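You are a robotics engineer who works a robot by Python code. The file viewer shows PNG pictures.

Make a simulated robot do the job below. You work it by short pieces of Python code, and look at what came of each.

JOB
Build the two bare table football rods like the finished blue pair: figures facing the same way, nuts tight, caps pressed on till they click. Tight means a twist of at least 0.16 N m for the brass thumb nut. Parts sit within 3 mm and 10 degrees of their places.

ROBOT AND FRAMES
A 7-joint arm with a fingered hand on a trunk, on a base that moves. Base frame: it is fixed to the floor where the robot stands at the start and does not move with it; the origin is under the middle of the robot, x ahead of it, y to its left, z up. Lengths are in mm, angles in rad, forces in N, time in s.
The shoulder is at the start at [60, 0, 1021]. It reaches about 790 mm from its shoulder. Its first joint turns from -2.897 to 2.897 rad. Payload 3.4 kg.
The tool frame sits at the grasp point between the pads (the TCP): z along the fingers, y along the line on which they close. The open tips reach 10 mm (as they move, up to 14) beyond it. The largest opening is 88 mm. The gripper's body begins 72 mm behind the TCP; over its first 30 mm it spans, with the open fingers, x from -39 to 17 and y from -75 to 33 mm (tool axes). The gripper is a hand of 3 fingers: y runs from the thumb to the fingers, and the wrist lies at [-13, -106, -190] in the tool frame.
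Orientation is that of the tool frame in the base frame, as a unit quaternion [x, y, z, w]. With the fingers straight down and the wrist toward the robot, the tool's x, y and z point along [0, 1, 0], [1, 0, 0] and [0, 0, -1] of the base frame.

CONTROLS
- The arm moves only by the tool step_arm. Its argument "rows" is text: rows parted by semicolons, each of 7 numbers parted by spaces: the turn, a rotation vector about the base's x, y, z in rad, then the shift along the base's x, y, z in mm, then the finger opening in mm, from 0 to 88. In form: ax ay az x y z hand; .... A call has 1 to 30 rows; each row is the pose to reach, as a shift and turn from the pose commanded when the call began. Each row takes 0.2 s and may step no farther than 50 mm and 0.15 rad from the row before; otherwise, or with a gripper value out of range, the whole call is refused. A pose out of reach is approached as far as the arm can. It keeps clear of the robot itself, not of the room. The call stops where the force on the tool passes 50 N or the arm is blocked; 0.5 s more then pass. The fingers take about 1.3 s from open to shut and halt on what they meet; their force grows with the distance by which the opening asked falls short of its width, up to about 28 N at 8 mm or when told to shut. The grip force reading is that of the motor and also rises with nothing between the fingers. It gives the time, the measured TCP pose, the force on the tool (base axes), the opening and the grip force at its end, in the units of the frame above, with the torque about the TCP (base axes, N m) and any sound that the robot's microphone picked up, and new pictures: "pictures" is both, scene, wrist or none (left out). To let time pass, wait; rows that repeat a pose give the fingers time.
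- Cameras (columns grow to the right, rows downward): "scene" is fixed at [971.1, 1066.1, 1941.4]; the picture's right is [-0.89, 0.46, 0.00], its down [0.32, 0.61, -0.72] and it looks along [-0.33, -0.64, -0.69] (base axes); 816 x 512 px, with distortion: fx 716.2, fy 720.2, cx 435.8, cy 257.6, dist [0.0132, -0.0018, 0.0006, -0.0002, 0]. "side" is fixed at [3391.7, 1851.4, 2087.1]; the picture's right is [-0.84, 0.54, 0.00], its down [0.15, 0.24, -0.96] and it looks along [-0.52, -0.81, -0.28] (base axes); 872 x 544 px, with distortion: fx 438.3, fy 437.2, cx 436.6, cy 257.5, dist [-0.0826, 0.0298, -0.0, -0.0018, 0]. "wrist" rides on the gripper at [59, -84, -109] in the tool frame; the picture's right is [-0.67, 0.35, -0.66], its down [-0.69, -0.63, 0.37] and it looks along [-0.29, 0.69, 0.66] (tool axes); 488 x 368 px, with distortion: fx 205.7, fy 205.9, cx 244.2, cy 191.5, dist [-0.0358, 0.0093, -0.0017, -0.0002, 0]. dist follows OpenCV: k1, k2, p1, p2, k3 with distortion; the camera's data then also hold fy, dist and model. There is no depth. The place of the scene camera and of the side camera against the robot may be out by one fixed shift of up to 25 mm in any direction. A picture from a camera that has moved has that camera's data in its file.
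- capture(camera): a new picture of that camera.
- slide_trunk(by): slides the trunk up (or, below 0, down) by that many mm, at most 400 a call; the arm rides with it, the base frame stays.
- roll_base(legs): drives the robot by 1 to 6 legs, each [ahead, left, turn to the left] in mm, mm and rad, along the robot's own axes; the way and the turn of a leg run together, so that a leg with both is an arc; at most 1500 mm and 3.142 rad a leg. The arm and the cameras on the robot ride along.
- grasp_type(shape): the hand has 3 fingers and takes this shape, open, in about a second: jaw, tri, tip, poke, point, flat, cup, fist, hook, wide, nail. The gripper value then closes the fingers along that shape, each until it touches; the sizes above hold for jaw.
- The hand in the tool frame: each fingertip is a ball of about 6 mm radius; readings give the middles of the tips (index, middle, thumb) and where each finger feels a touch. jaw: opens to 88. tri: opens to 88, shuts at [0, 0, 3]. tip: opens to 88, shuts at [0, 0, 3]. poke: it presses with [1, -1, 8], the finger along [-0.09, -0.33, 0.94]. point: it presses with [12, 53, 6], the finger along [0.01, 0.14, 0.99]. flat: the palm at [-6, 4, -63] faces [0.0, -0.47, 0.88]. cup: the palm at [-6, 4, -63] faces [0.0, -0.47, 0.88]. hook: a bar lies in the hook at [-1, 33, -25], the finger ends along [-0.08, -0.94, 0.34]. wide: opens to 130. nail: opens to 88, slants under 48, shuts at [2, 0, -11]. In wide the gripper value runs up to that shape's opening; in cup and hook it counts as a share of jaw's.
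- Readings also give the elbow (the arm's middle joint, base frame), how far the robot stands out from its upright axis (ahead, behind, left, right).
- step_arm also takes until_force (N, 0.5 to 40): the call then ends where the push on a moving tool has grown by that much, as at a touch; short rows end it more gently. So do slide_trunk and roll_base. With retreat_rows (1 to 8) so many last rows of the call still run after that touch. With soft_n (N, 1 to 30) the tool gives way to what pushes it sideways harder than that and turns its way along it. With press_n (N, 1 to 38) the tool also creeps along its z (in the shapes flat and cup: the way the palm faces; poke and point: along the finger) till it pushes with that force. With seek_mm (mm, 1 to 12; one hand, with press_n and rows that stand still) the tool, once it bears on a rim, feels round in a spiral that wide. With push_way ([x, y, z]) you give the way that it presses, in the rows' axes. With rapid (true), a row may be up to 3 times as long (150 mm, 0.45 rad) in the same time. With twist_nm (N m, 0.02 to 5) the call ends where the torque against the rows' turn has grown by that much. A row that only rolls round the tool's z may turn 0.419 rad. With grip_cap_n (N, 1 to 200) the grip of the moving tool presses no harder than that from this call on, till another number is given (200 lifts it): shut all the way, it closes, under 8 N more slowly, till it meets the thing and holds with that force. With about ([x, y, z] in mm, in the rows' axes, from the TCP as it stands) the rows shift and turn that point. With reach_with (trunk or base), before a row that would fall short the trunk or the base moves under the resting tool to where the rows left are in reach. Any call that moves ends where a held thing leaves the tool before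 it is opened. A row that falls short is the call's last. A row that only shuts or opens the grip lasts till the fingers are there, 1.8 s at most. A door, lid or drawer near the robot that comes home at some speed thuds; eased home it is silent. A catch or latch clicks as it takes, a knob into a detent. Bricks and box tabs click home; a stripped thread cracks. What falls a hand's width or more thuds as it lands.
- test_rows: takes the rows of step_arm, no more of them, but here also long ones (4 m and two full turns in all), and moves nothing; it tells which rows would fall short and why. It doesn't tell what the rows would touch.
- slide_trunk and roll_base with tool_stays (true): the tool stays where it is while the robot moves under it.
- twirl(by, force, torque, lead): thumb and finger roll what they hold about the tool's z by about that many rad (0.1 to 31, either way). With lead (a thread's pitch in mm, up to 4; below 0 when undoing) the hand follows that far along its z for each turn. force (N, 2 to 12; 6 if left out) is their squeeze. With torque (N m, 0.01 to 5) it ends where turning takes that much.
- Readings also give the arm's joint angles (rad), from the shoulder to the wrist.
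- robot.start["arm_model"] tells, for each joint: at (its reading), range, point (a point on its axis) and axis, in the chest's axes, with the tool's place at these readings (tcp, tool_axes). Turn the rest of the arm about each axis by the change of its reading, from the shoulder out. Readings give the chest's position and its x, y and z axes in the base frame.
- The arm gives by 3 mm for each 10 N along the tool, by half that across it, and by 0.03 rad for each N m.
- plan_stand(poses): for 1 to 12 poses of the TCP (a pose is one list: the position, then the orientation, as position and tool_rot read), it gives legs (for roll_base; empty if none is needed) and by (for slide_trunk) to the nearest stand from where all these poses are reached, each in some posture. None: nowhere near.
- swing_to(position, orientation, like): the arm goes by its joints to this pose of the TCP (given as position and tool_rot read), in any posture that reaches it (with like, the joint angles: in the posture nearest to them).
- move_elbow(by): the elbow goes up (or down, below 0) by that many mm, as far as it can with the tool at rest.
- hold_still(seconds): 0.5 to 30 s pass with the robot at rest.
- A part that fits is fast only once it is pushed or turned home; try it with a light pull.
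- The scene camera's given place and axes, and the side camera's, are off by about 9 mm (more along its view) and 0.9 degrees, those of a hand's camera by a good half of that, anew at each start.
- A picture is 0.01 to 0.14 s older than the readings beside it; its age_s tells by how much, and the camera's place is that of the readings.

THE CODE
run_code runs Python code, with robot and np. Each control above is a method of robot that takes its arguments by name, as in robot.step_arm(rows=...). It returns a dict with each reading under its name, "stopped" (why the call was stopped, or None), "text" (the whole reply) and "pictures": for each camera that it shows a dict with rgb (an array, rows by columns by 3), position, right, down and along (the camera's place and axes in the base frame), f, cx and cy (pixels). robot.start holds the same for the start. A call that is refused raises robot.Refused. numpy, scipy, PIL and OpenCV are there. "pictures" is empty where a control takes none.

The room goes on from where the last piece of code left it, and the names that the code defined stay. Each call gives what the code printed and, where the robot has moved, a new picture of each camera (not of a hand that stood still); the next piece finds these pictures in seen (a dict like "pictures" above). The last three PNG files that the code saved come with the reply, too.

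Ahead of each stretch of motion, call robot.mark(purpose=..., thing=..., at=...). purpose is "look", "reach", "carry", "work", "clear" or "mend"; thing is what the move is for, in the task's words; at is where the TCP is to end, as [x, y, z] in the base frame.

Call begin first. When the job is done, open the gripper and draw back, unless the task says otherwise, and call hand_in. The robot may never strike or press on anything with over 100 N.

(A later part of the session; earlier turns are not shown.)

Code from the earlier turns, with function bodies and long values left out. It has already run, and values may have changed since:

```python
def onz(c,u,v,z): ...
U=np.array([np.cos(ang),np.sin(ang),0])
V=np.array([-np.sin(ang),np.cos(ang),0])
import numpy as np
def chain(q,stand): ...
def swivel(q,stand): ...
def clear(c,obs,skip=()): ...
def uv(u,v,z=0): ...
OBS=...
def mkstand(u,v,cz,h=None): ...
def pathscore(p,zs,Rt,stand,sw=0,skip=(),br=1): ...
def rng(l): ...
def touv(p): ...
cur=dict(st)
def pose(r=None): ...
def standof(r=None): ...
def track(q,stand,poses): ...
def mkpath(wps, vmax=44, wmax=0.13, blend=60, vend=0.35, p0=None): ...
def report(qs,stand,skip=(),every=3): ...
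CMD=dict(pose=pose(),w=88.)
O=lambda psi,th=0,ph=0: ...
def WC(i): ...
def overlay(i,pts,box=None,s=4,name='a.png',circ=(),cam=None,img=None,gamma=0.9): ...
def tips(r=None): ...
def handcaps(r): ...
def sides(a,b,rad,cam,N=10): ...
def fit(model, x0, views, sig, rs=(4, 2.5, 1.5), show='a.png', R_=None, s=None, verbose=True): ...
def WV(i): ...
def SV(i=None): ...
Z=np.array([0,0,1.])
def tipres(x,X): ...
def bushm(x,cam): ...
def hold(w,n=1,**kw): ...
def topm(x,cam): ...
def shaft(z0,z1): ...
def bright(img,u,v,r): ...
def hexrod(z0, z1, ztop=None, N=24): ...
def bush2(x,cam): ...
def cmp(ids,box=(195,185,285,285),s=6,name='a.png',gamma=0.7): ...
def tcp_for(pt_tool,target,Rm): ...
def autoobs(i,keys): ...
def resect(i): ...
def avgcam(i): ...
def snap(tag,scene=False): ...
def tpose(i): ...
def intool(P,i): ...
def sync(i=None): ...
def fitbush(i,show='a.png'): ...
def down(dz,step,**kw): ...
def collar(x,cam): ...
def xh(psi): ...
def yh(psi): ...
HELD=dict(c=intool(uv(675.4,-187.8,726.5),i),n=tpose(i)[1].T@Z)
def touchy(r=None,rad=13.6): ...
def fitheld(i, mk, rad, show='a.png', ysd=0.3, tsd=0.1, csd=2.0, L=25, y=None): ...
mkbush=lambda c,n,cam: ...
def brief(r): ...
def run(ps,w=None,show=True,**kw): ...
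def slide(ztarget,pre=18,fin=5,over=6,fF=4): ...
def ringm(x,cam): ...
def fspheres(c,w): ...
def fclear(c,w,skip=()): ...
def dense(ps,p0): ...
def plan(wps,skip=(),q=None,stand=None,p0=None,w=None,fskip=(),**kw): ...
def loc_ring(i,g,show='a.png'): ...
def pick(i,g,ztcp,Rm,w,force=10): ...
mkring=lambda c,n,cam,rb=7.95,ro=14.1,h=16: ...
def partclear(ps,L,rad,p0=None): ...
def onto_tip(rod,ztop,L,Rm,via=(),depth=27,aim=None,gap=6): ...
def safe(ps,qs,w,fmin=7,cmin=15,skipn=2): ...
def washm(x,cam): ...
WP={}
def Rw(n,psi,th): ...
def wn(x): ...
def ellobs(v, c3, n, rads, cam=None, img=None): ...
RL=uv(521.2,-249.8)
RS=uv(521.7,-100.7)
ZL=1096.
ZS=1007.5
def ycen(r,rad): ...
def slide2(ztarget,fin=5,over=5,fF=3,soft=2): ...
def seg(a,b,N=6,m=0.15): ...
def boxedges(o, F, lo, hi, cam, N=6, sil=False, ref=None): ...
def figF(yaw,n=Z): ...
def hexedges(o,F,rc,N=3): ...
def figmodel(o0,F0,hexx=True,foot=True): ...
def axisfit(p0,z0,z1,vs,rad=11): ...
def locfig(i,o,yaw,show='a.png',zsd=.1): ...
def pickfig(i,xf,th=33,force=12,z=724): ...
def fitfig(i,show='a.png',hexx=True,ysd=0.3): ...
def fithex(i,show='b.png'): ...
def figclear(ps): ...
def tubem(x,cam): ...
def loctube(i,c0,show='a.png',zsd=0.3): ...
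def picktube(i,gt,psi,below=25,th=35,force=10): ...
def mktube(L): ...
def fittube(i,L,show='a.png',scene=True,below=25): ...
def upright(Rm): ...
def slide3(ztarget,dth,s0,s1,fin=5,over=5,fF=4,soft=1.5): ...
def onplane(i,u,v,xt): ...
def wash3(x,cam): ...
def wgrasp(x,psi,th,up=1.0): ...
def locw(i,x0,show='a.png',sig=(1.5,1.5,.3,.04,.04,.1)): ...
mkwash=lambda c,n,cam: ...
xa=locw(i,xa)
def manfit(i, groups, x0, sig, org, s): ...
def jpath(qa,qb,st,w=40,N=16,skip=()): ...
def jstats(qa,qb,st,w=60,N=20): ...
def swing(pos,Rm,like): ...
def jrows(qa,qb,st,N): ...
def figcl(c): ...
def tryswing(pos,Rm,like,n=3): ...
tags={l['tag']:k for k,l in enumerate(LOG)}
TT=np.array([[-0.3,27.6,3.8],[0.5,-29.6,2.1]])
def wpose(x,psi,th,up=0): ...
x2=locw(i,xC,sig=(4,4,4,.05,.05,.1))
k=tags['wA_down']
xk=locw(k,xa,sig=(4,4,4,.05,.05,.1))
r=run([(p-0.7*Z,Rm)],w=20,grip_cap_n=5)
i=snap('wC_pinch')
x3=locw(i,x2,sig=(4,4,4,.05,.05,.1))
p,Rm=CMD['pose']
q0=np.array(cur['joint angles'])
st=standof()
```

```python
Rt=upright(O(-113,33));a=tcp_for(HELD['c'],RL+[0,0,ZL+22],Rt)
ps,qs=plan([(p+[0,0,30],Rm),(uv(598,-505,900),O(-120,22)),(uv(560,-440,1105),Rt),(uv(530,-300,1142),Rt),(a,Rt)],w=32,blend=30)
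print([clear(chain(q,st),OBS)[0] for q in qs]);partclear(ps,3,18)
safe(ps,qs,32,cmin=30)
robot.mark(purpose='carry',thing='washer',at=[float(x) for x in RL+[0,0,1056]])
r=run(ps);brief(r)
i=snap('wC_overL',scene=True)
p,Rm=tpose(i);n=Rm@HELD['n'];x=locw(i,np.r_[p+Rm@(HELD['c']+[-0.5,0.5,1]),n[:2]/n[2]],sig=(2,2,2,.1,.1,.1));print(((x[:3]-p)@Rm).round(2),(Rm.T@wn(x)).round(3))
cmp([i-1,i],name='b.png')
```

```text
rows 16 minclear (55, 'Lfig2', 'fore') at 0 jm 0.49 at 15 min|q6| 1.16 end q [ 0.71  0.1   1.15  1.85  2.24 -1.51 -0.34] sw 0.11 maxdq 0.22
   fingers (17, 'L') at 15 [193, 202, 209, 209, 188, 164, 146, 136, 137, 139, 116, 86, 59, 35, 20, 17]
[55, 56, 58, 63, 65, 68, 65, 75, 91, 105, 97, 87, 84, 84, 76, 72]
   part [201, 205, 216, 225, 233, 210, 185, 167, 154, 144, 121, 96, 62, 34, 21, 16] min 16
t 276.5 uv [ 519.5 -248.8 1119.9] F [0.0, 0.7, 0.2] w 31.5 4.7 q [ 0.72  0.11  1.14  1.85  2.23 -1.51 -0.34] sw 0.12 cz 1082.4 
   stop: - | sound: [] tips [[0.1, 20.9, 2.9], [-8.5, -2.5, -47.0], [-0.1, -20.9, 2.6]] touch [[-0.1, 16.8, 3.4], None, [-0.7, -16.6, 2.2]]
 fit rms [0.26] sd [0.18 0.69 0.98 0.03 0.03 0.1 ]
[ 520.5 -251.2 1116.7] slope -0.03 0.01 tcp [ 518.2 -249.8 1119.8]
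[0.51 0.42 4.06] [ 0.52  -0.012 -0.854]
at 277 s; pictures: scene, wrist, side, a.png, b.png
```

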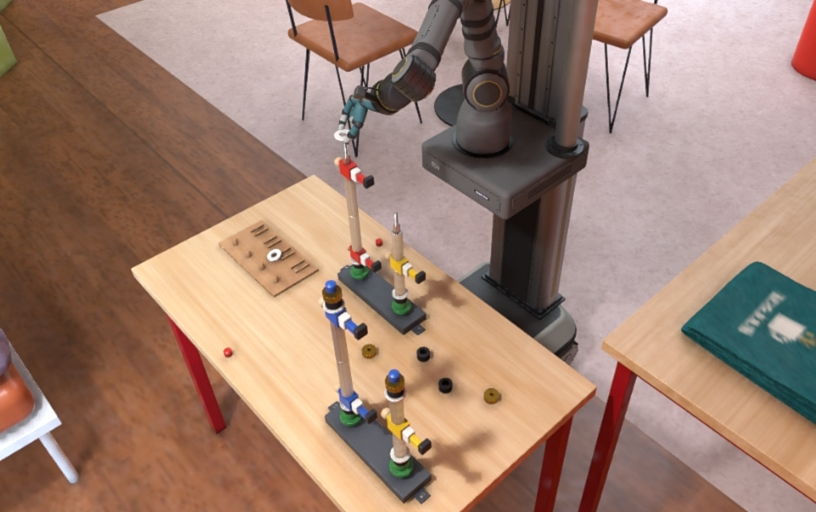

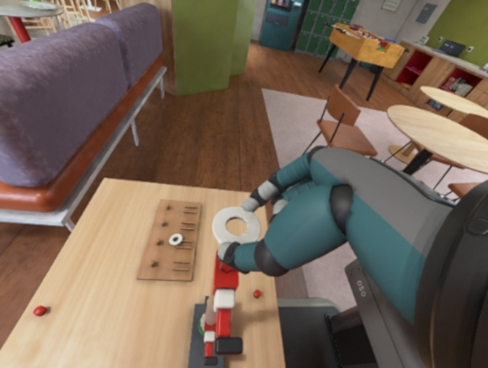

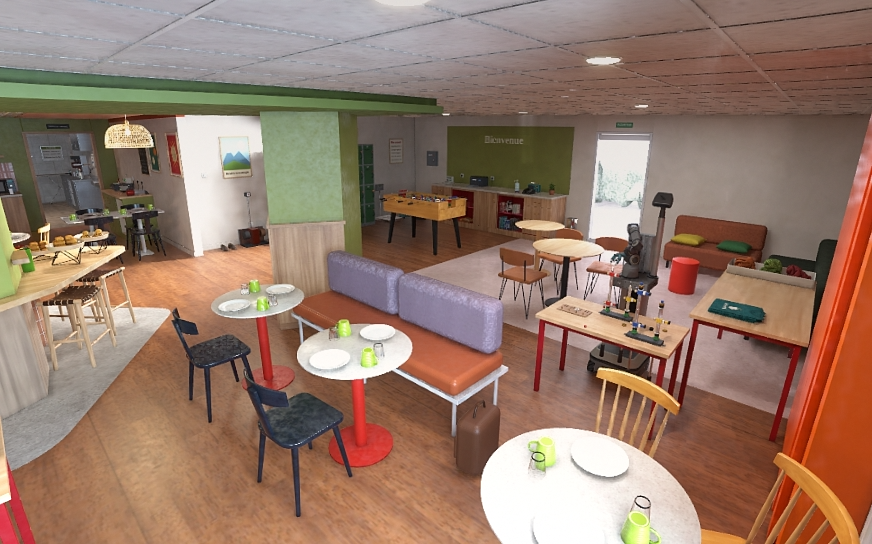

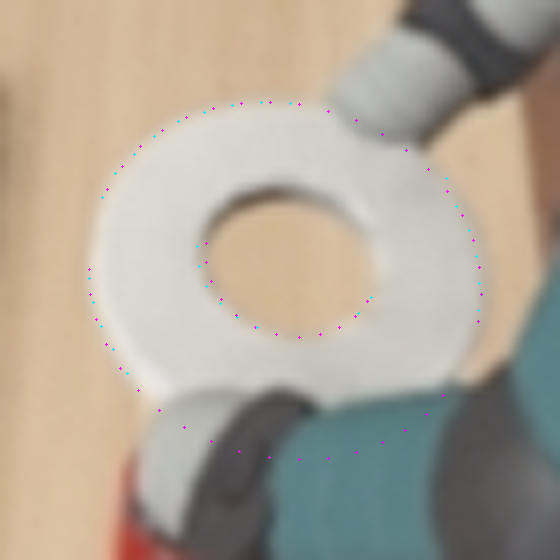

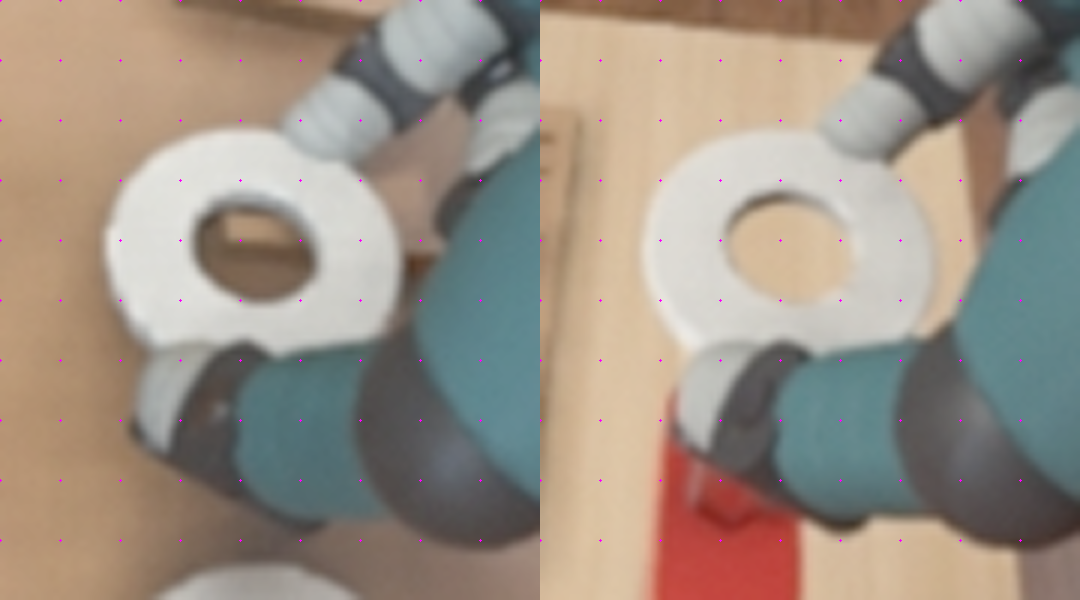

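```python
HELD['c']=np.array([0.9,-0.1,2.6]);HELD['n']=np.array([0.525,-0.012,-0.851])
sync(i);Rm=upright(CMD['pose'][1])
r=onto_tip(RL,ZL,3,Rm,depth=20);brief(r)
i=snap('wC_ontip');p,Rm=tpose(i);print(touv(p+Rm@HELD['c']))
overlay(i,[RL+[0,0,z] for z in (1096,1090,1084,1078,1067)]+[p+Rm@HELD['c']],box=(200,180,280,270),s=8,name='b.png')
```

```text
rows 4 minclear (41, 'L', 'hand') at 3 jm 0.48 at 0 min|q6| 1.5 end q [ 0.67  0.21  1.13  1.91  2.17 -1.5  -0.24] sw 0.21 maxdq 0.03
t 277.8 uv [ 520.  -246.7 1080.3] F [0.2, -0.9, -0.2] w 31.5 4.4 q [ 0.69  0.23  1.16  1.91  2.15 -1.52 -0.23] sw 0.23 cz 1082.3 
   stop: - | sound: [] tips [[0.1, 20.9, 2.9], [-8.5, -2.5, -47.0], [-0.1, -20.9, 2.6]] touch [[-0.4, 17.2, 3.0], None, [-0.5, -17.6, 2.2]]
[ 521.3 -248.5 1078.8]
at 278 s; pictures: scene, wrist, side, b.png
```

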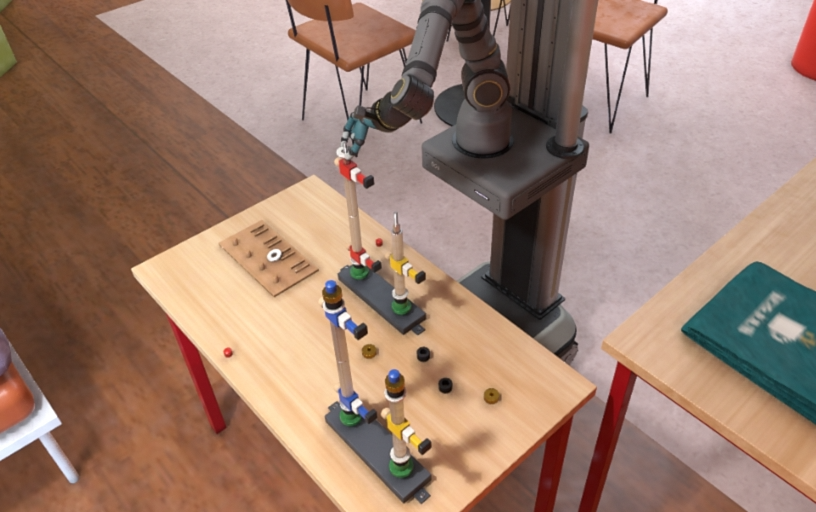

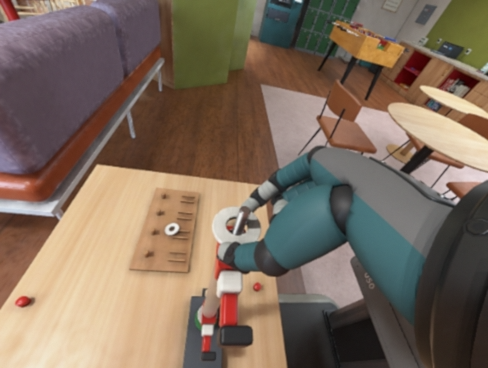

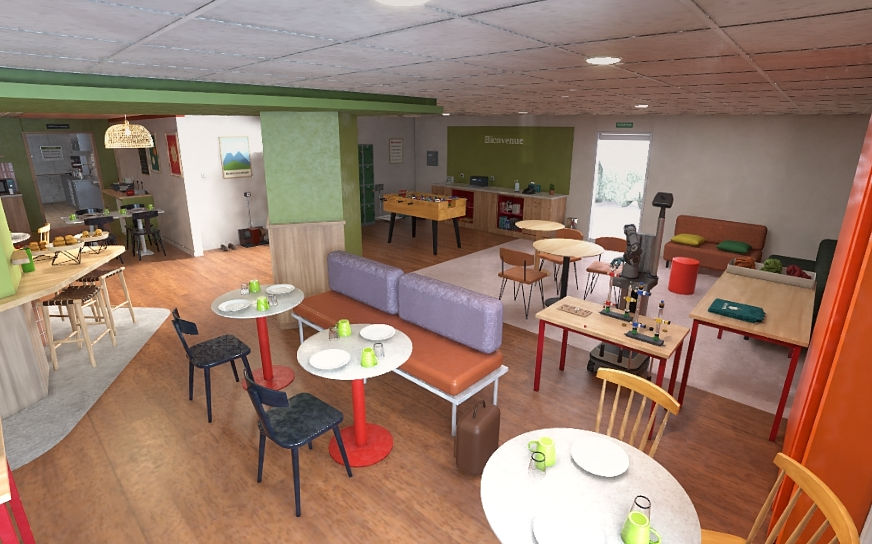

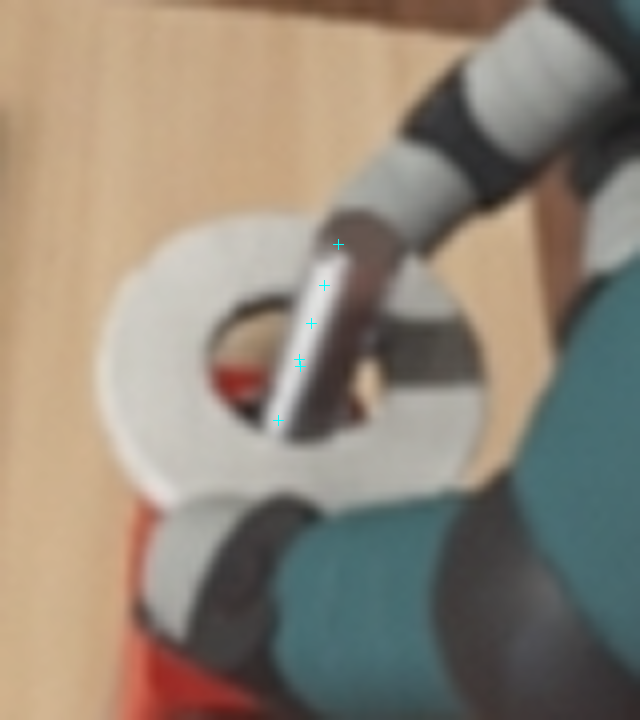

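```python
c=WC(i);tp=onz(c,244.4,209.6,ZL);print(touv(tp))
d=(tp-(p+Rm@HELD['c']));d[2]=0;print(d@U,d@V)
p0,R0=CMD['pose'];dz=pose()[0][2]-1059
ps=[(p0+0.9*d-k*Z,R0) for k in (4,8,12,15,18,dz)]
r=run(ps,until_force=3,soft_n=1.5);brief(r)
i=snap('wC_seat');cmp([i-1,i],name='b.png')
```

```text
[ 519.4 -250.4 1096. ]
-1.9449281863413632 -1.9417701623569965
t 279.5 uv [ 518.3 -249.  1057.9] F [-0.4, 1.5, 0.6] w 31.4 4.9 q [ 0.67  0.26  1.14  1.96  2.12 -1.49 -0.17] sw 0.26 cz 1082.3 
   stop: - | sound: [] tips [[0.3, 20.2, 3.7], [-8.5, -2.5, -47.0], [-0.1, -20.9, 2.6]] touch [[0.0, 15.7, 2.8], None, [-1.1, -16.6, 2.1]]
at 280 s; pictures: scene, wrist, side, b.png
```

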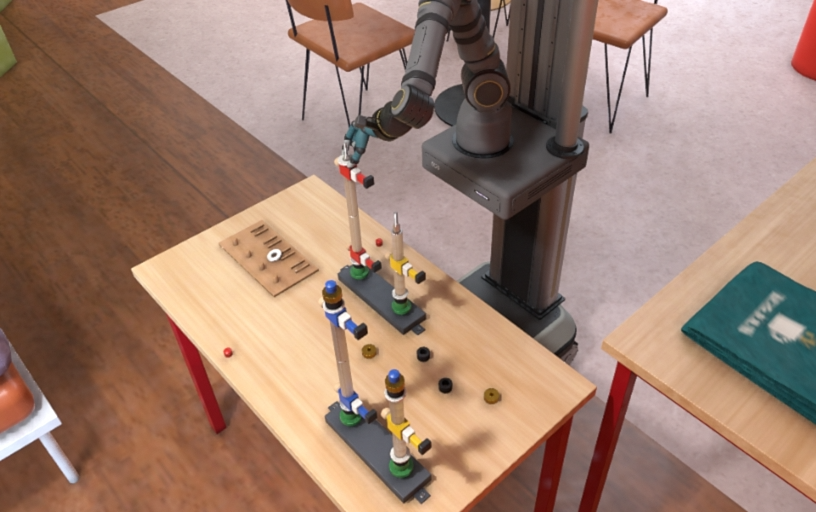

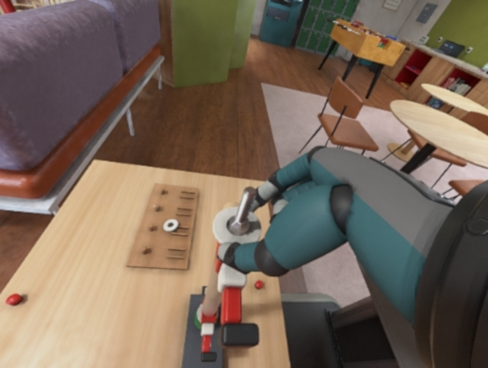

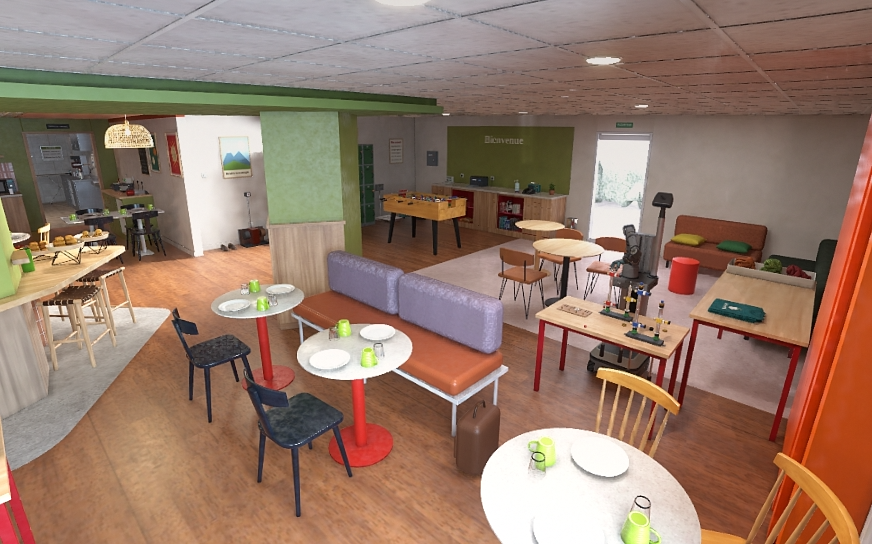

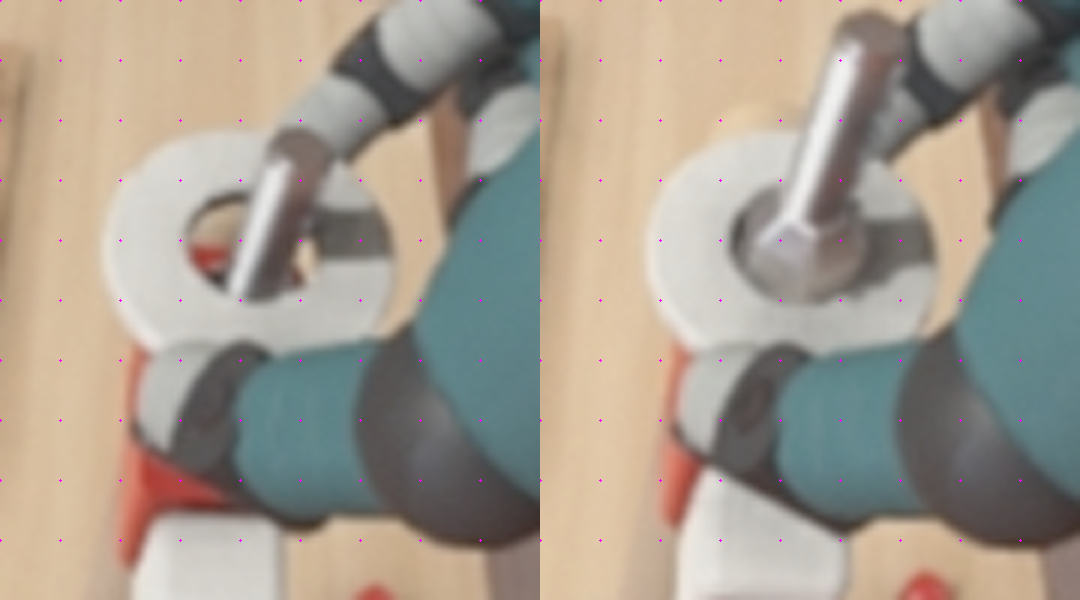

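```python
p,Rm=CMD['pose'];st=standof()
xB=np.r_[uv(624.8,-457.3,717.0),WP['wB'][3:]]
for psi,th in ((-105,33),):
    gB,RB=wpose(xB,psi,th,up=-0.2)
    wps=[(p-8*xh(-113)+22*Z,Rm),(p-8*xh(-113)+62*Z,Rm),(uv(530,-305,1138),O(-113,30)),(uv(560,-440,1100),O(-115,28)),(uv(600,-490,900),O(-115,18)),(gB+[0,0,14],RB)]
    ps,qs=plan(wps,w=44,blend=25);print([clear(chain(q,st),OBS)[0] for q in qs],[round(swivel(q,st),2) for q in qs[-3:]])
    q2=track(qs[-1],st,[(gB,RB)]);print(clear(chain(q2[-1],st),OBS))
```

```text
tips [array([ 617. , -484.8,  715.3]), array([ 631.7, -429.5,  715.4])] off plane [np.float64(-0.4), np.float64(-0.0)]
 rows 17 minclear (33, 'Lfig2', 'fore') at 14 jm 0.5 at 1 min|q6| 1.09 end q [ 0.57  1.34  0.56  1.26  1.47 -1.09 -0.46] sw 0.59 maxdq 0.14
   fingers (12, 'L') at 0 [13, 20, 30, 53, 81, 113, 135, 133, 132, 141, 159, 181, 187, 175, 159, 146, 140]
[47, 76, 84, 83, 86, 98, 107, 93, 77, 66, 68, 60, 45, 36, 33, 35, 37] [np.float64(0.58), np.float64(0.58), np.float64(0.59)]
(41, 'Lfig2', 'fore')
at 280 s; pictures: none, as the robot has not moved
```

```python
wps=[(p-8*xh(-113)+22*Z,Rm),(p-8*xh(-113)+62*Z,Rm),(uv(530,-305,1138),O(-113,30)),(uv(560,-440,1100),O(-114,28)),(uv(600,-495,900),O(-110,20)),(gB+[0,0,14],RB)]
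ps,qs=plan(wps,w=44,blend=25);print([clear(chain(q,st),OBS)[0] for q in qs]);safe(ps,qs,44,cmin=28)
robot.mark(purpose='clear',thing='washer',at=[float(x) for x in wps[1][0]])
r=hold(44);brief(r);i=snap('wC_released');cmp([i-1,i],name='b.png')
robot.mark(purpose='reach',thing='washer',at=[float(x) for x in gB])
r=run(ps,w=44)
i=snap('wB_hover',scene=True);print([touv(t) for t in tips()])
x1=locw(i,xB,sig=(2,2,.1,.04,.04,.1));x2=locw(i,xB,sig=(4,4,4,.05,.05,.1))
```

```text
rows 17 minclear (35, 'Lfig2', 'fore') at 14 jm 0.5 at 1 min|q6| 1.09 end q [ 0.58  1.34  0.56  1.26  1.46 -1.09 -0.46] sw 0.59 maxdq 0.14
   fingers (12, 'L') at 0 [13, 20, 30, 54, 82, 114, 135, 133, 133, 143, 162, 183, 189, 176, 159, 147, 140]
[47, 76, 84, 83, 87, 99, 108, 93, 77, 65, 64, 55, 46, 37, 35, 36, 37]
t 280.9 uv [ 518.6 -249.1 1057.7] F [0.2, 0.1, 0.1] w 43.2 0.1 q [ 0.67  0.27  1.14  1.96  2.12 -1.49 -0.17] sw 0.26 cz 1082.3 
   stop: - | sound: [] tips [[0.0, 27.7, 3.6], [-7.2, -3.7, -40.0], [-0.3, -27.7, 1.6]] touch None
t 285.2 uv [ 623.5 -457.4  732.5] F [0.0, 0.2, 0.0] w 43.4 0.1 q [ 0.56  1.33  0.54  1.26  1.49 -1.07 -0.46] sw 0.56 cz 1082.4 
[array([ 617.5, -484.6,  729.8]), array([ 607.3, -448.4,  768.8]), array([ 630.6, -430.7,  730.2])]
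 fit rms [0.12] sd [0.14 0.16 0.1  0.02 0.01 0.1 ]
[ 623.8 -457.9  717. ] slope 0.27 -0.08 tcp [ 623.3 -458.1  732.6]
 fit rms [0.1] sd [0.2  0.64 0.97 0.02 0.02 0.1 ]
[ 623.5 -458.4  716.1] slope 0.27 -0.07 tcp [ 623.3 -458.1  732.6]
at 285 s; pictures: scene, wrist, side, b.png, a.png
```

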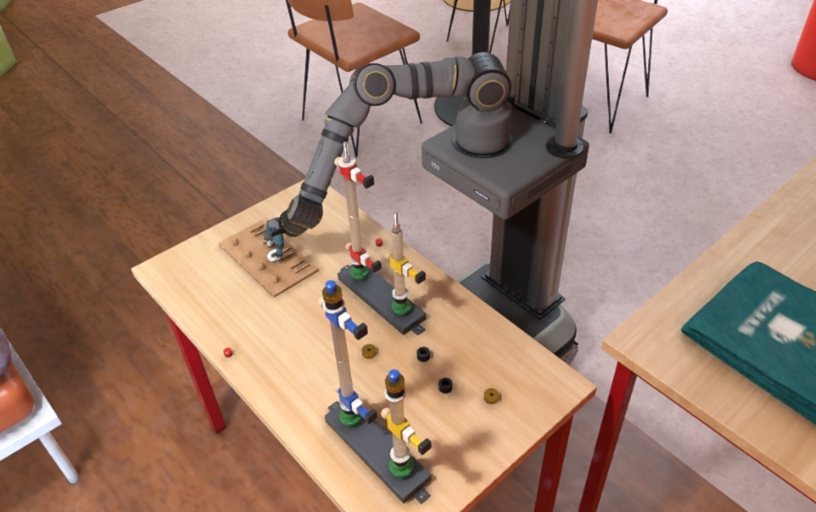

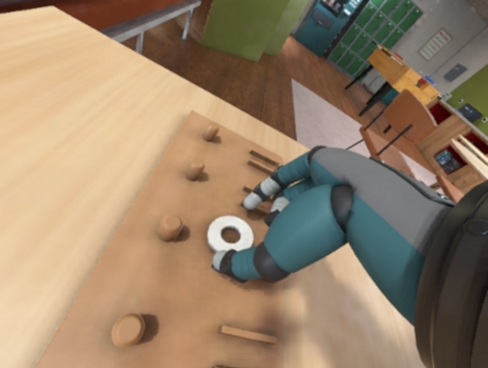

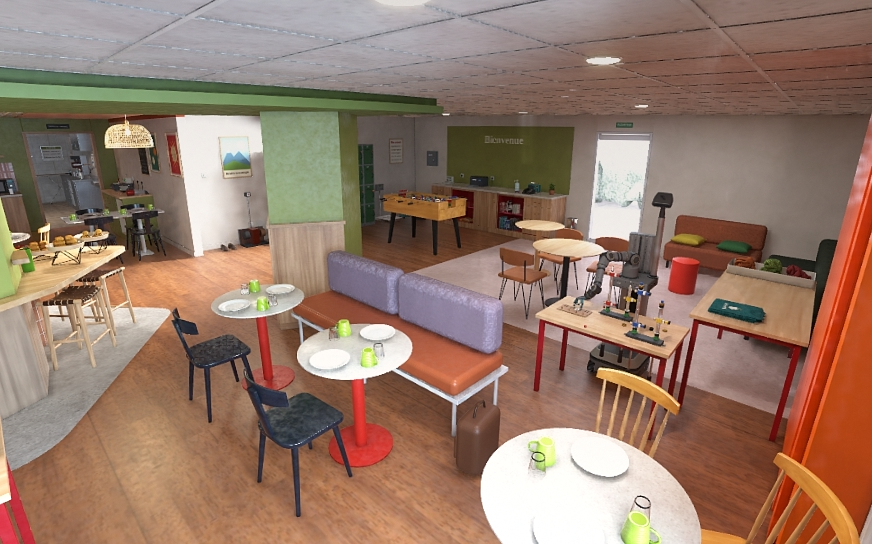

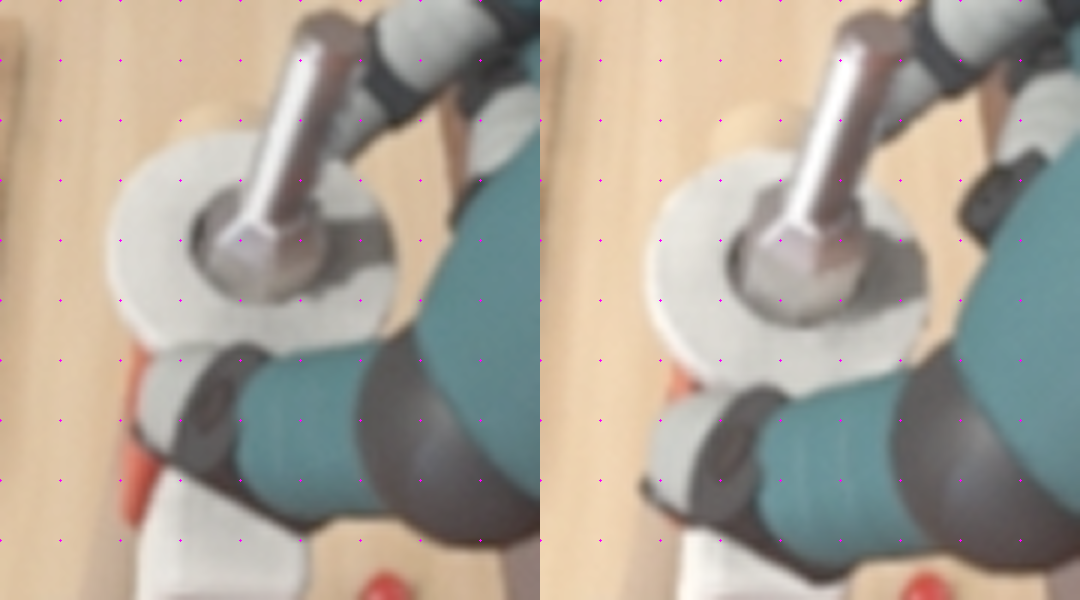

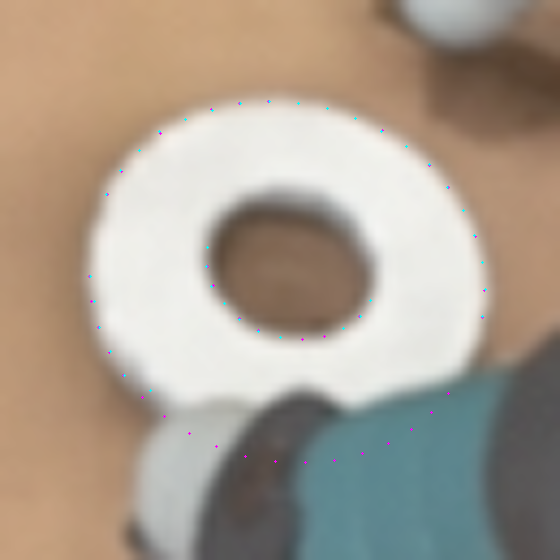

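```python
_,RB=wpose(x2,-105,33);gB=x2[:3]-RB@[0.5,0.0,2.7];print(touv(gB),[touv(gB+RB@t) for t in TT])
sync(i);r=run([(gB+[0,0,6],RB),(gB+[0,0,1.5],RB),(gB,RB)],w=44);brief(r)
i=snap('wB_down');x3=locw(i,x2,sig=(4,4,4,.05,.05,.1));p,Rm=tpose(i);print(((x3[:3]-p)@Rm).round(2),(Rm.T@wn(x3)).round(3))
```

```text
tips [array([ 615.8, -486. ,  714.5]), array([ 630.5, -430.6,  714.7])] off plane [np.float64(-0.2), np.float64(0.2)]
[ 622.3 -458.   718.5] [array([ 616.1, -485. ,  715.6]), array([ 630.8, -429.7,  715.8])]
t 286.2 uv [ 623.1 -457.   719.1] F [0.5, 0.0, 2.0] w 43.9 0.0 q [ 0.55  1.36  0.52  1.25  1.46 -1.05 -0.41] sw 0.55 cz 1082.5 
   stop: - | sound: [] tips [[0.0, 27.7, 3.6], [-7.2, -3.7, -40.0], [-0.3, -27.7, 1.6]] touch [None, None, [-5.3, -31.0, 8.9]]
 fit rms [0.12] sd [0.19 0.65 0.89 0.02 0.02 0.1 ]
[ 623.4 -458.1  715.5] slope 0.26 -0.06 tcp [ 622.1 -457.7  719.7]
[ 0.03 -0.03  4.35] [ 0.538  0.017 -0.843]
at 286 s; pictures: scene, wrist, side, a.png
```

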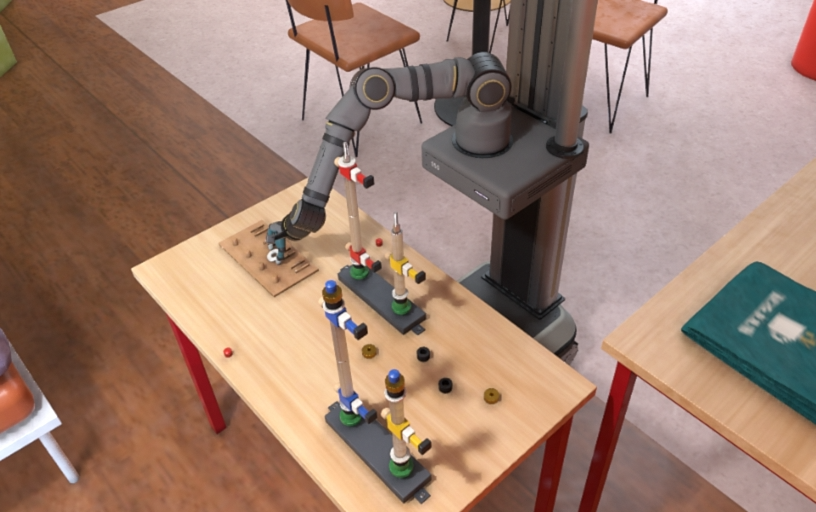

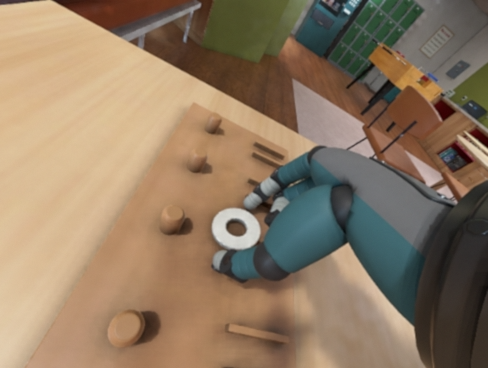

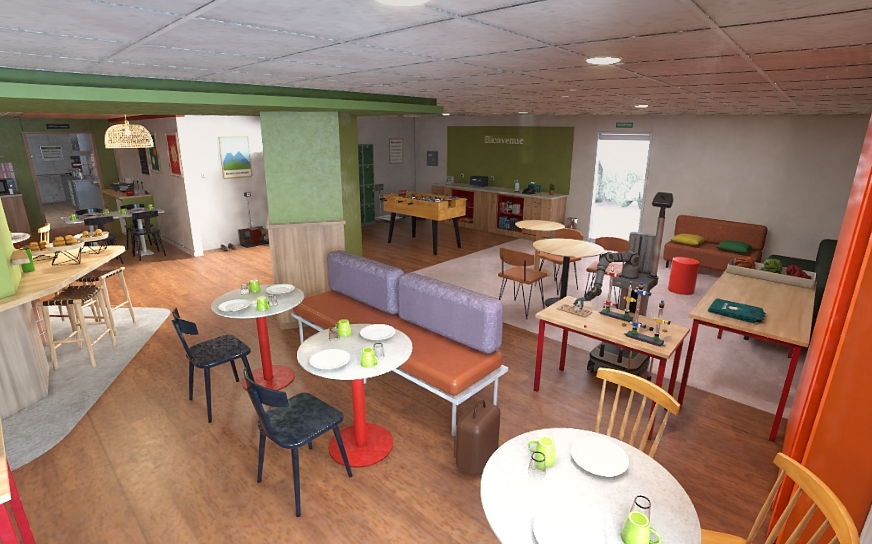

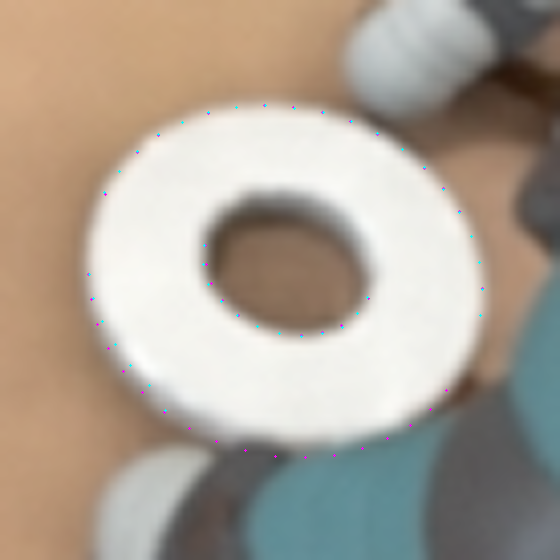

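```python
_,RB2=wpose(x3,-105,20);gB2=x3[:3]-RB2@[0.3,0.0,2.9];print(touv(gB2),[touv(gB2+RB2@t) for t in TT],'nail',touv(gB2+RB2@[-5.3,-31,8.9]),'now',touv(p+Rm@[-5.3,-31,8.9]))
sync(i)
ps,qs=plan([(gB2+[0,0,1.2],RB2)],w=44,wmax=0.1);print([clear(chain(q,st),OBS) for q in qs])
```

```text
tips [array([ 615.5, -485.6,  714.3]), array([ 630.5, -430.4,  713.9])] off plane [np.float64(-0.2), np.float64(0.2)]
[ 622.9 -457.9  718.4] [array([ 615.9, -484.7,  715.6]), array([ 631. , -429.5,  715.2])] nail [ 626.2 -427.1  707.9] now [ 627.6 -427.4  708.7]
 rows 4 minclear (35, 'Lfig2', 'fore') at 3 jm 0.59 at 3 min|q6| 1.07 end q [ 0.51  1.47  0.58  0.98  1.64 -1.2  -0.79] sw 0.62 maxdq 0.15
   fingers (135, 'plate1') at 0 [136, 139, 141, 141]
[(39, 'Lfig2', 'fore'), (38, 'Lfig2', 'fore'), (37, 'Lfig2', 'fore'), (36, 'Lfig2', 'fore')]
at 286 s; pictures: none, as the robot has not moved
```

```python
p0,R0=CMD['pose']
ps,qs=plan([(gB2+[0,0,0.6],RB2)],w=44,wmax=0.1)
ps=[(a+[0,0,dz],b) for (a,b),dz in zip(ps,[1,1,0.5,0])]
r=run(ps,w=44);brief(r)
i=snap('wB_down2');x4=locw(i,x3,sig=(4,4,4,.05,.05,.1));p,Rm=tpose(i);c=(x4[:3]-p)@Rm;n=Rm.T@wn(x4);print(c.round(2),n.round(3),'tips above mid',[round((t-c)@n+1.5,1) for t in TT],'lateral',[round((t-c)@np.cross([0,1,0],n),1) for t in TT])
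c=np.array([0.43,0.16,2.84]);n=np.array([ 0.551,-0.015,-0.834]);print('wC',[round((t-c)@n+1.5,1) for t in TT])
```

```text
rows 4 minclear (36, 'Lfig2', 'fore') at 2 jm 0.59 at 3 min|q6| 1.07 end q [ 0.51  1.47  0.58  0.98  1.64 -1.2  -0.79] sw 0.62 maxdq 0.15
   fingers (135, 'plate1') at 0 [136, 139, 141, 141]
t 287.5 uv [ 623.  -456.7  719.1] F [0.4, -1.7, 2.7] w 44.1 0.2 q [ 0.5   1.48  0.59  0.96  1.65 -1.21 -0.8 ] sw 0.62 cz 1082.5 
   stop: - | sound: [] tips [[0.0, 27.7, 3.6], [-7.2, -3.7, -40.0], [1.0, -28.5, 2.1]] touch [None, None, [-4.0, -30.5, 9.0]]
 fit rms [0.17] sd [0.38 0.73 0.91 0.02 0.02 0.1 ]
[ 623.  -457.5  715.6] slope 0.27 -0.06 tcp [ 622.7 -457.1  718.7]
[0.22 0.21 3.08] [ 0.342  0.026 -0.939] tips above mid [np.float64(1.4), np.float64(1.8)] lateral [np.float64(0.2), np.float64(0.1)]
wC [np.float64(-0.1), np.float64(2.6)]
at 288 s; pictures: scene, wrist, side, a.png
```

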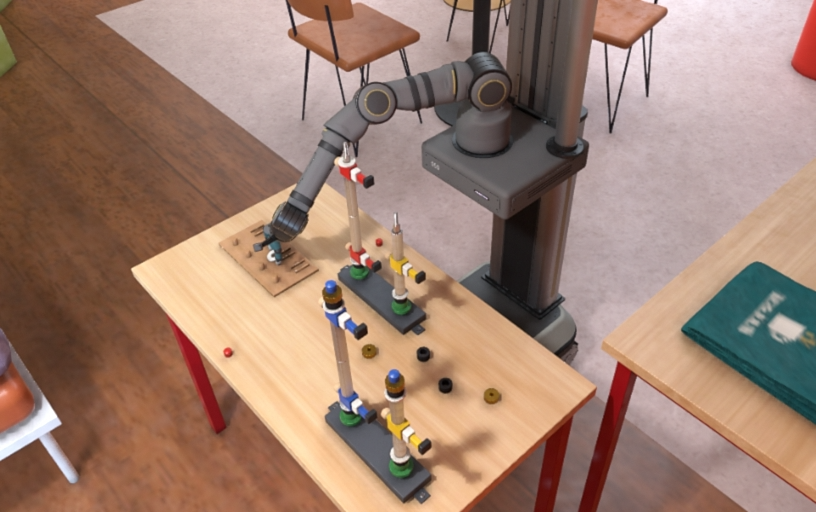

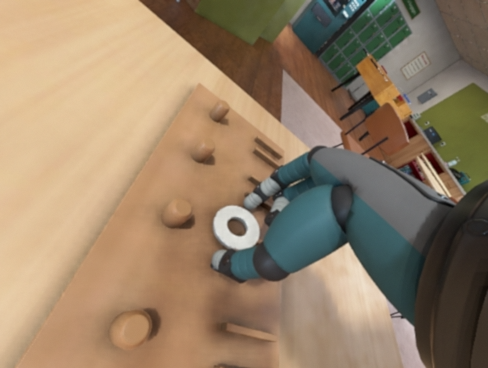

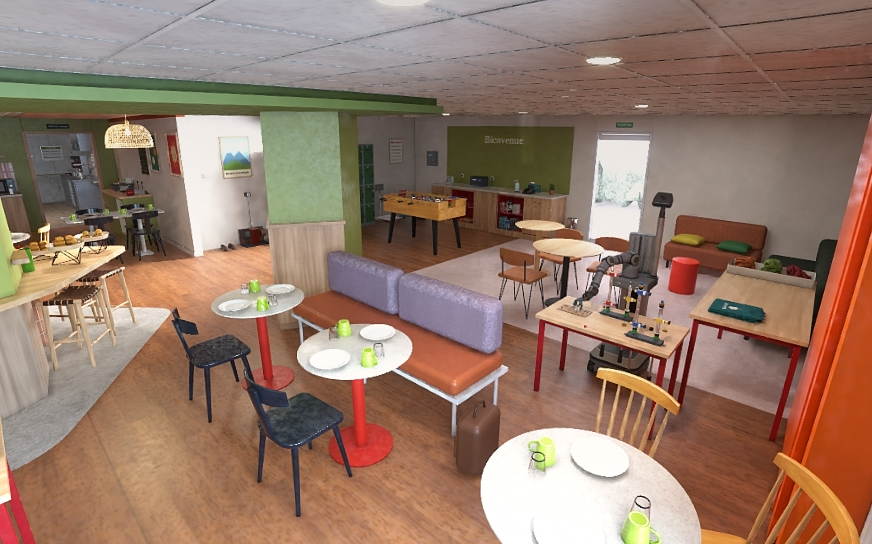

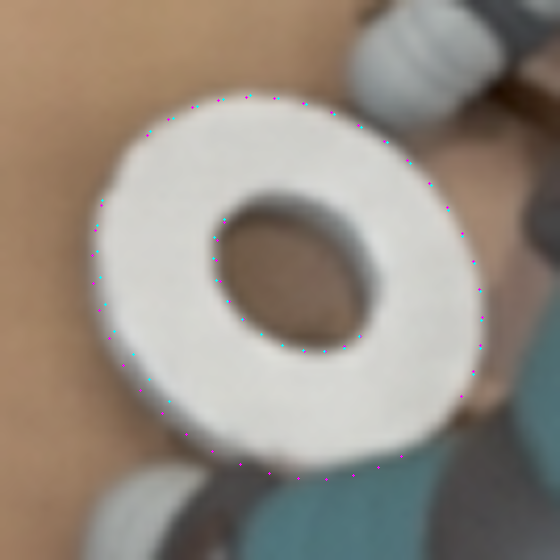

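```python
p0,R0=CMD['pose']
r=run([(p0+0.5*Z,R0)],w=20,grip_cap_n=5);brief(r)
i=snap('wB_pinch')
x5=locw(i,x4,sig=(4,4,4,.05,.05,.1));p,Rm=tpose(i);c=(x5[:3]-p)@Rm;n=Rm.T@wn(x5);print(c.round(2),n.round(3))
cmp([i-1,i],name='b.png')
```

```text
t 288.6 uv [ 623.4 -456.8  719.2] F [0.0, 0.4, 1.9] w 32.5 4.6 q [ 0.5   1.48  0.59  0.96  1.65 -1.21 -0.8 ] sw 0.62 cz 1082.4 
   stop: - | sound: [] tips [[0.0, 20.8, 3.3], [-6.7, -3.1, -44.9], [0.0, -23.2, 1.6]] touch [[1.4, 17.2, 4.6], None, [-1.1, -18.8, 3.9]]
 fit rms [0.16] sd [0.37 0.9  1.1  0.03 0.03 0.1 ]
[ 624.2 -457.8  716.4] slope 0.28 -0.01 tcp [ 623.  -457.2  718.7]
[1.07 0.19 2.48] [ 0.347 -0.019 -0.938]
at 289 s; pictures: scene, wrist, side, a.png, b.png
```

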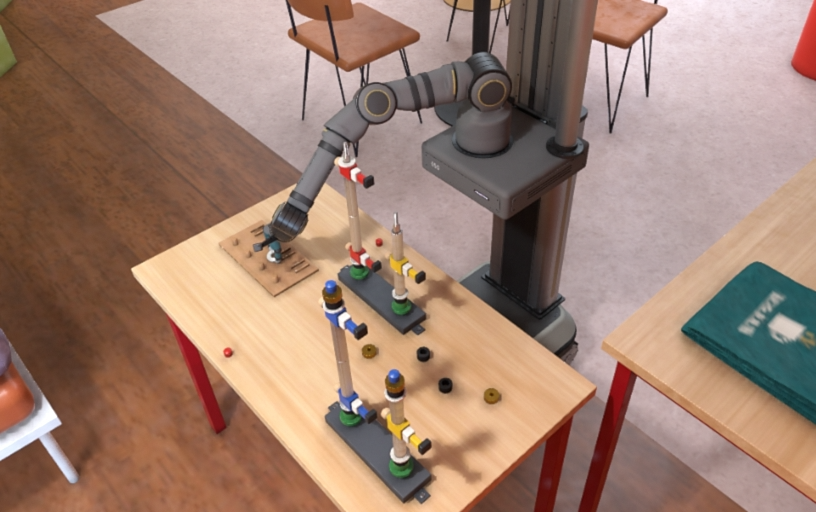

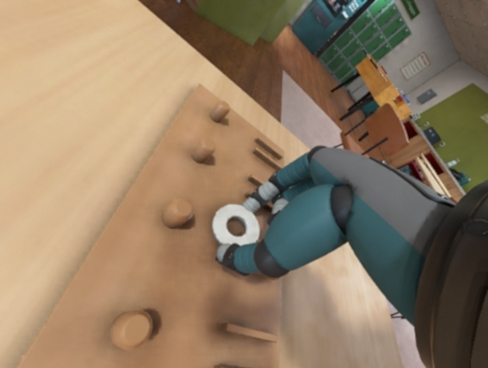

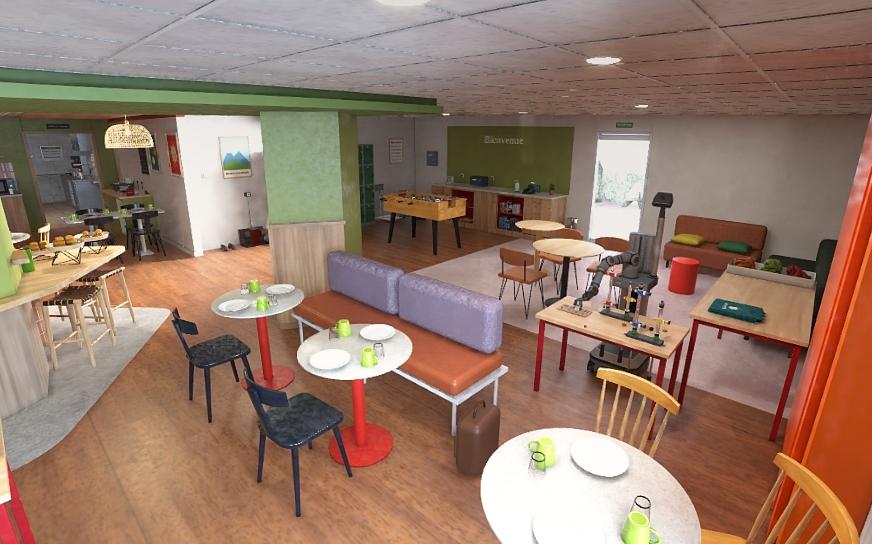

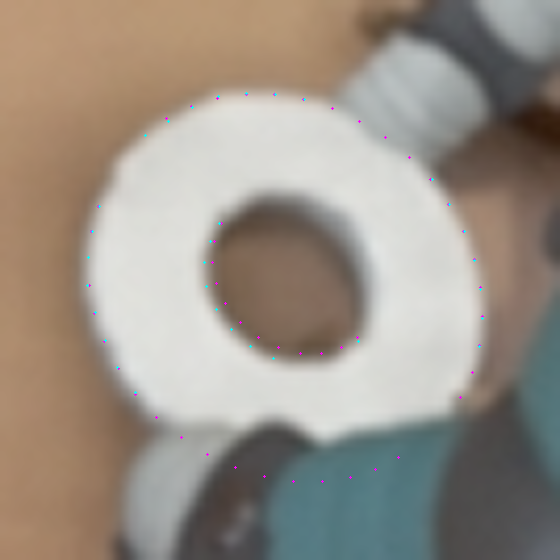

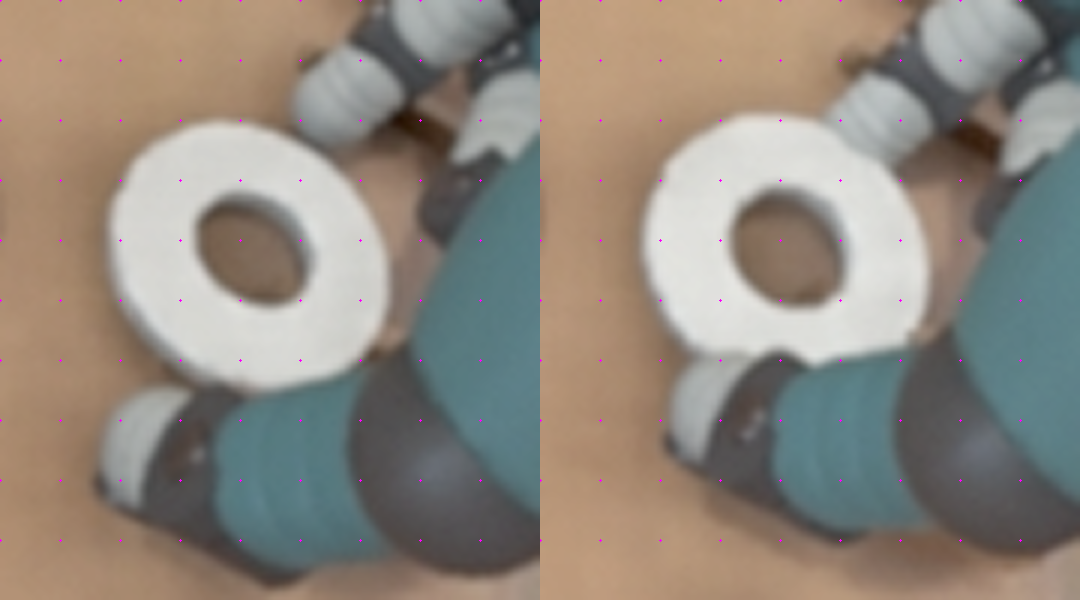

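```python
HELD.clear();HELD['c']=np.array([1.0,-0.6,2.0]);HELD['n']=np.array([0.347,-0.015,-0.938])
OBS['Lwash']=(RL+1049*Z,RL+1050*Z,12)
p,Rm=CMD['pose'];q0=np.array(cur['joint angles']);st=standof()
for psi in (-125,-110,-95,-80,-65):
    Rt=upright(O(psi,20));a=tcp_for(HELD['c'],RS+[0,0,ZS+22],Rt)
    ps=mkpath([(p+[0,0,30],Rm),(uv(600,-490,900),O(-108,15)),(uv(560,-430,1110),O(-110,20)),(uv(525,-260,1145),O((psi-110)/2,20)),(uv(520,-130,1110),Rt),(a,Rt),(a-[0,0,66],Rt)],p0=CMD['pose'],blend=25)
    qs=track(q0,st,ps);print(psi,end=' ');report(qs,st,skip=());print('     ',[clear(chain(q,st),OBS)[0] for q in qs])
B1=uv(565.3,18.7,715.5);B3=uv(586.5,109.8,715.5);N1=uv(643.1,-71.4,711);N2=uv(537,192.5,711)
def yaws(p,zs,th,st,sw,br,skip=(),cc=22):
    return [psi for psi in range(-180,181,15) if (lambda r:r[0]>0.15 and r[1]>=cc)(pathscore(p,zs,O(psi,th),st,sw,skip,br))]
for u,v in [(70,-240),(70,-120),(70,-30)]:
    s_=mkstand(u,v,1081);print('STAND',u,v)
    for nm,pp,zs,th,sk in [('b1',B1,[790,715],10,()),('b3',B3,[790,715],10,()),('n1',N1,[790,711],0,()),('n2',N2,[790,711],0,()),('L',RL,[1130,1070],0,('L','Lwash')),('S',RS,[1040,980],0,('S','Stube2'))]:
        print('  ',nm,'+',rng(yaws(pp,zs,th,s_,0,1,sk)),' -',rng(yaws(pp,zs,th,s_,0,-1,sk)))
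```

```text
-125  rows 22 minclear (18, 'S', 'hand') at 21 jm -0.05 at 16 min|q6| 1.2 end q [ 0.02  0.87  0.94  1.46  2.16 -1.85  0.2 ] sw 0.67 maxdq 0.16
      [32, 36, 44, 57, 66, 73, 77, 91, 106, 119, 109, 93, 90, 95, 93, 99, 117, 116, 93, 54, 29, 18]
-110  rows 22 minclear (18, 'S', 'hand') at 21 jm 0.1 at 17 min|q6| 1.2 end q [ 0.08  0.79  0.98  1.63  2.06 -1.74  0.05] sw 0.64 maxdq 0.16
      [32, 36, 44, 57, 66, 73, 77, 91, 106, 119, 110, 94, 90, 96, 92, 96, 112, 112, 89, 54, 29, 18]
-95  rows 22 minclear (18, 'S', 'hand') at 21 jm 0.29 at 17 min|q6| 1.2 end q [ 0.16  0.69  1.03  1.8   1.98 -1.59 -0.11] sw 0.58 maxdq 0.16
      [32, 36, 44, 57, 66, 73, 77, 91, 106, 119, 110, 94, 91, 97, 91, 93, 107, 108, 84, 54, 29, 18]
-80  rows 22 minclear (18, 'S', 'hand') at 21 jm 0.4 at 14 min|q6| 1.2 end q [ 0.27  0.59  1.08  1.96  1.9  -1.41 -0.27] sw 0.52 maxdq 0.19
      [32, 36, 44, 57, 66, 73, 77, 91, 106, 119, 111, 95, 92, 98, 91, 90, 101, 105, 78, 54, 29, 18]
-65  rows 22 minclear (18, 'S', 'hand') at 21 jm 0.11 at 21 min|q6| 0.64 end q [ 1.48 -0.49  1.97  2.11  2.76 -0.64 -1.01] sw -0.46 maxdq 0.31
      [32, 36, 44, 57, 66, 73, 77, 91, 106, 119, 111, 96, 93, 98, 90, 87, 97, 99, 73, 49, 29, 18]
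STAND 70 -240
   b1 + -75..-45  - -75..-45
   b3 + -45..-15  - -45..-15
   n1 + -60..-60  - -60..-60
   n2 + 0..15,75..90  - 0..15,75..90
   L + -105..105  - -105..-30,30..105
   S + -105..0,45..105,135..150  - -105..0,45..105,135..135
STAND 70 -120
   b1 + -105..-60  - -120..-45
   b3 + -90..-15,75..90  - -90..-15,75..90
   n1 + -90..-60  - -90..-60
   n2 + -60..0,75..120  - -60..0,75..120
   L + -120..75  - -120..-45,15..75
   S + -135..-30,30..105,135..135  - -120..-30,30..105
STAND 70 -30
   b1 + -105..-75  - -120..-45
   b3 + -105..-45,75..105  - -105..-30,75..105
   n1 + -105..-60  - -105..-60
   n2 + -90..0,60..135  - -90..0,60..135
   L + -120..60  - -120..-60,0..60
   S + -150..-30,15..105  - -120..-30,15..105
at 289 s; pictures: none, as the robot has not moved
```

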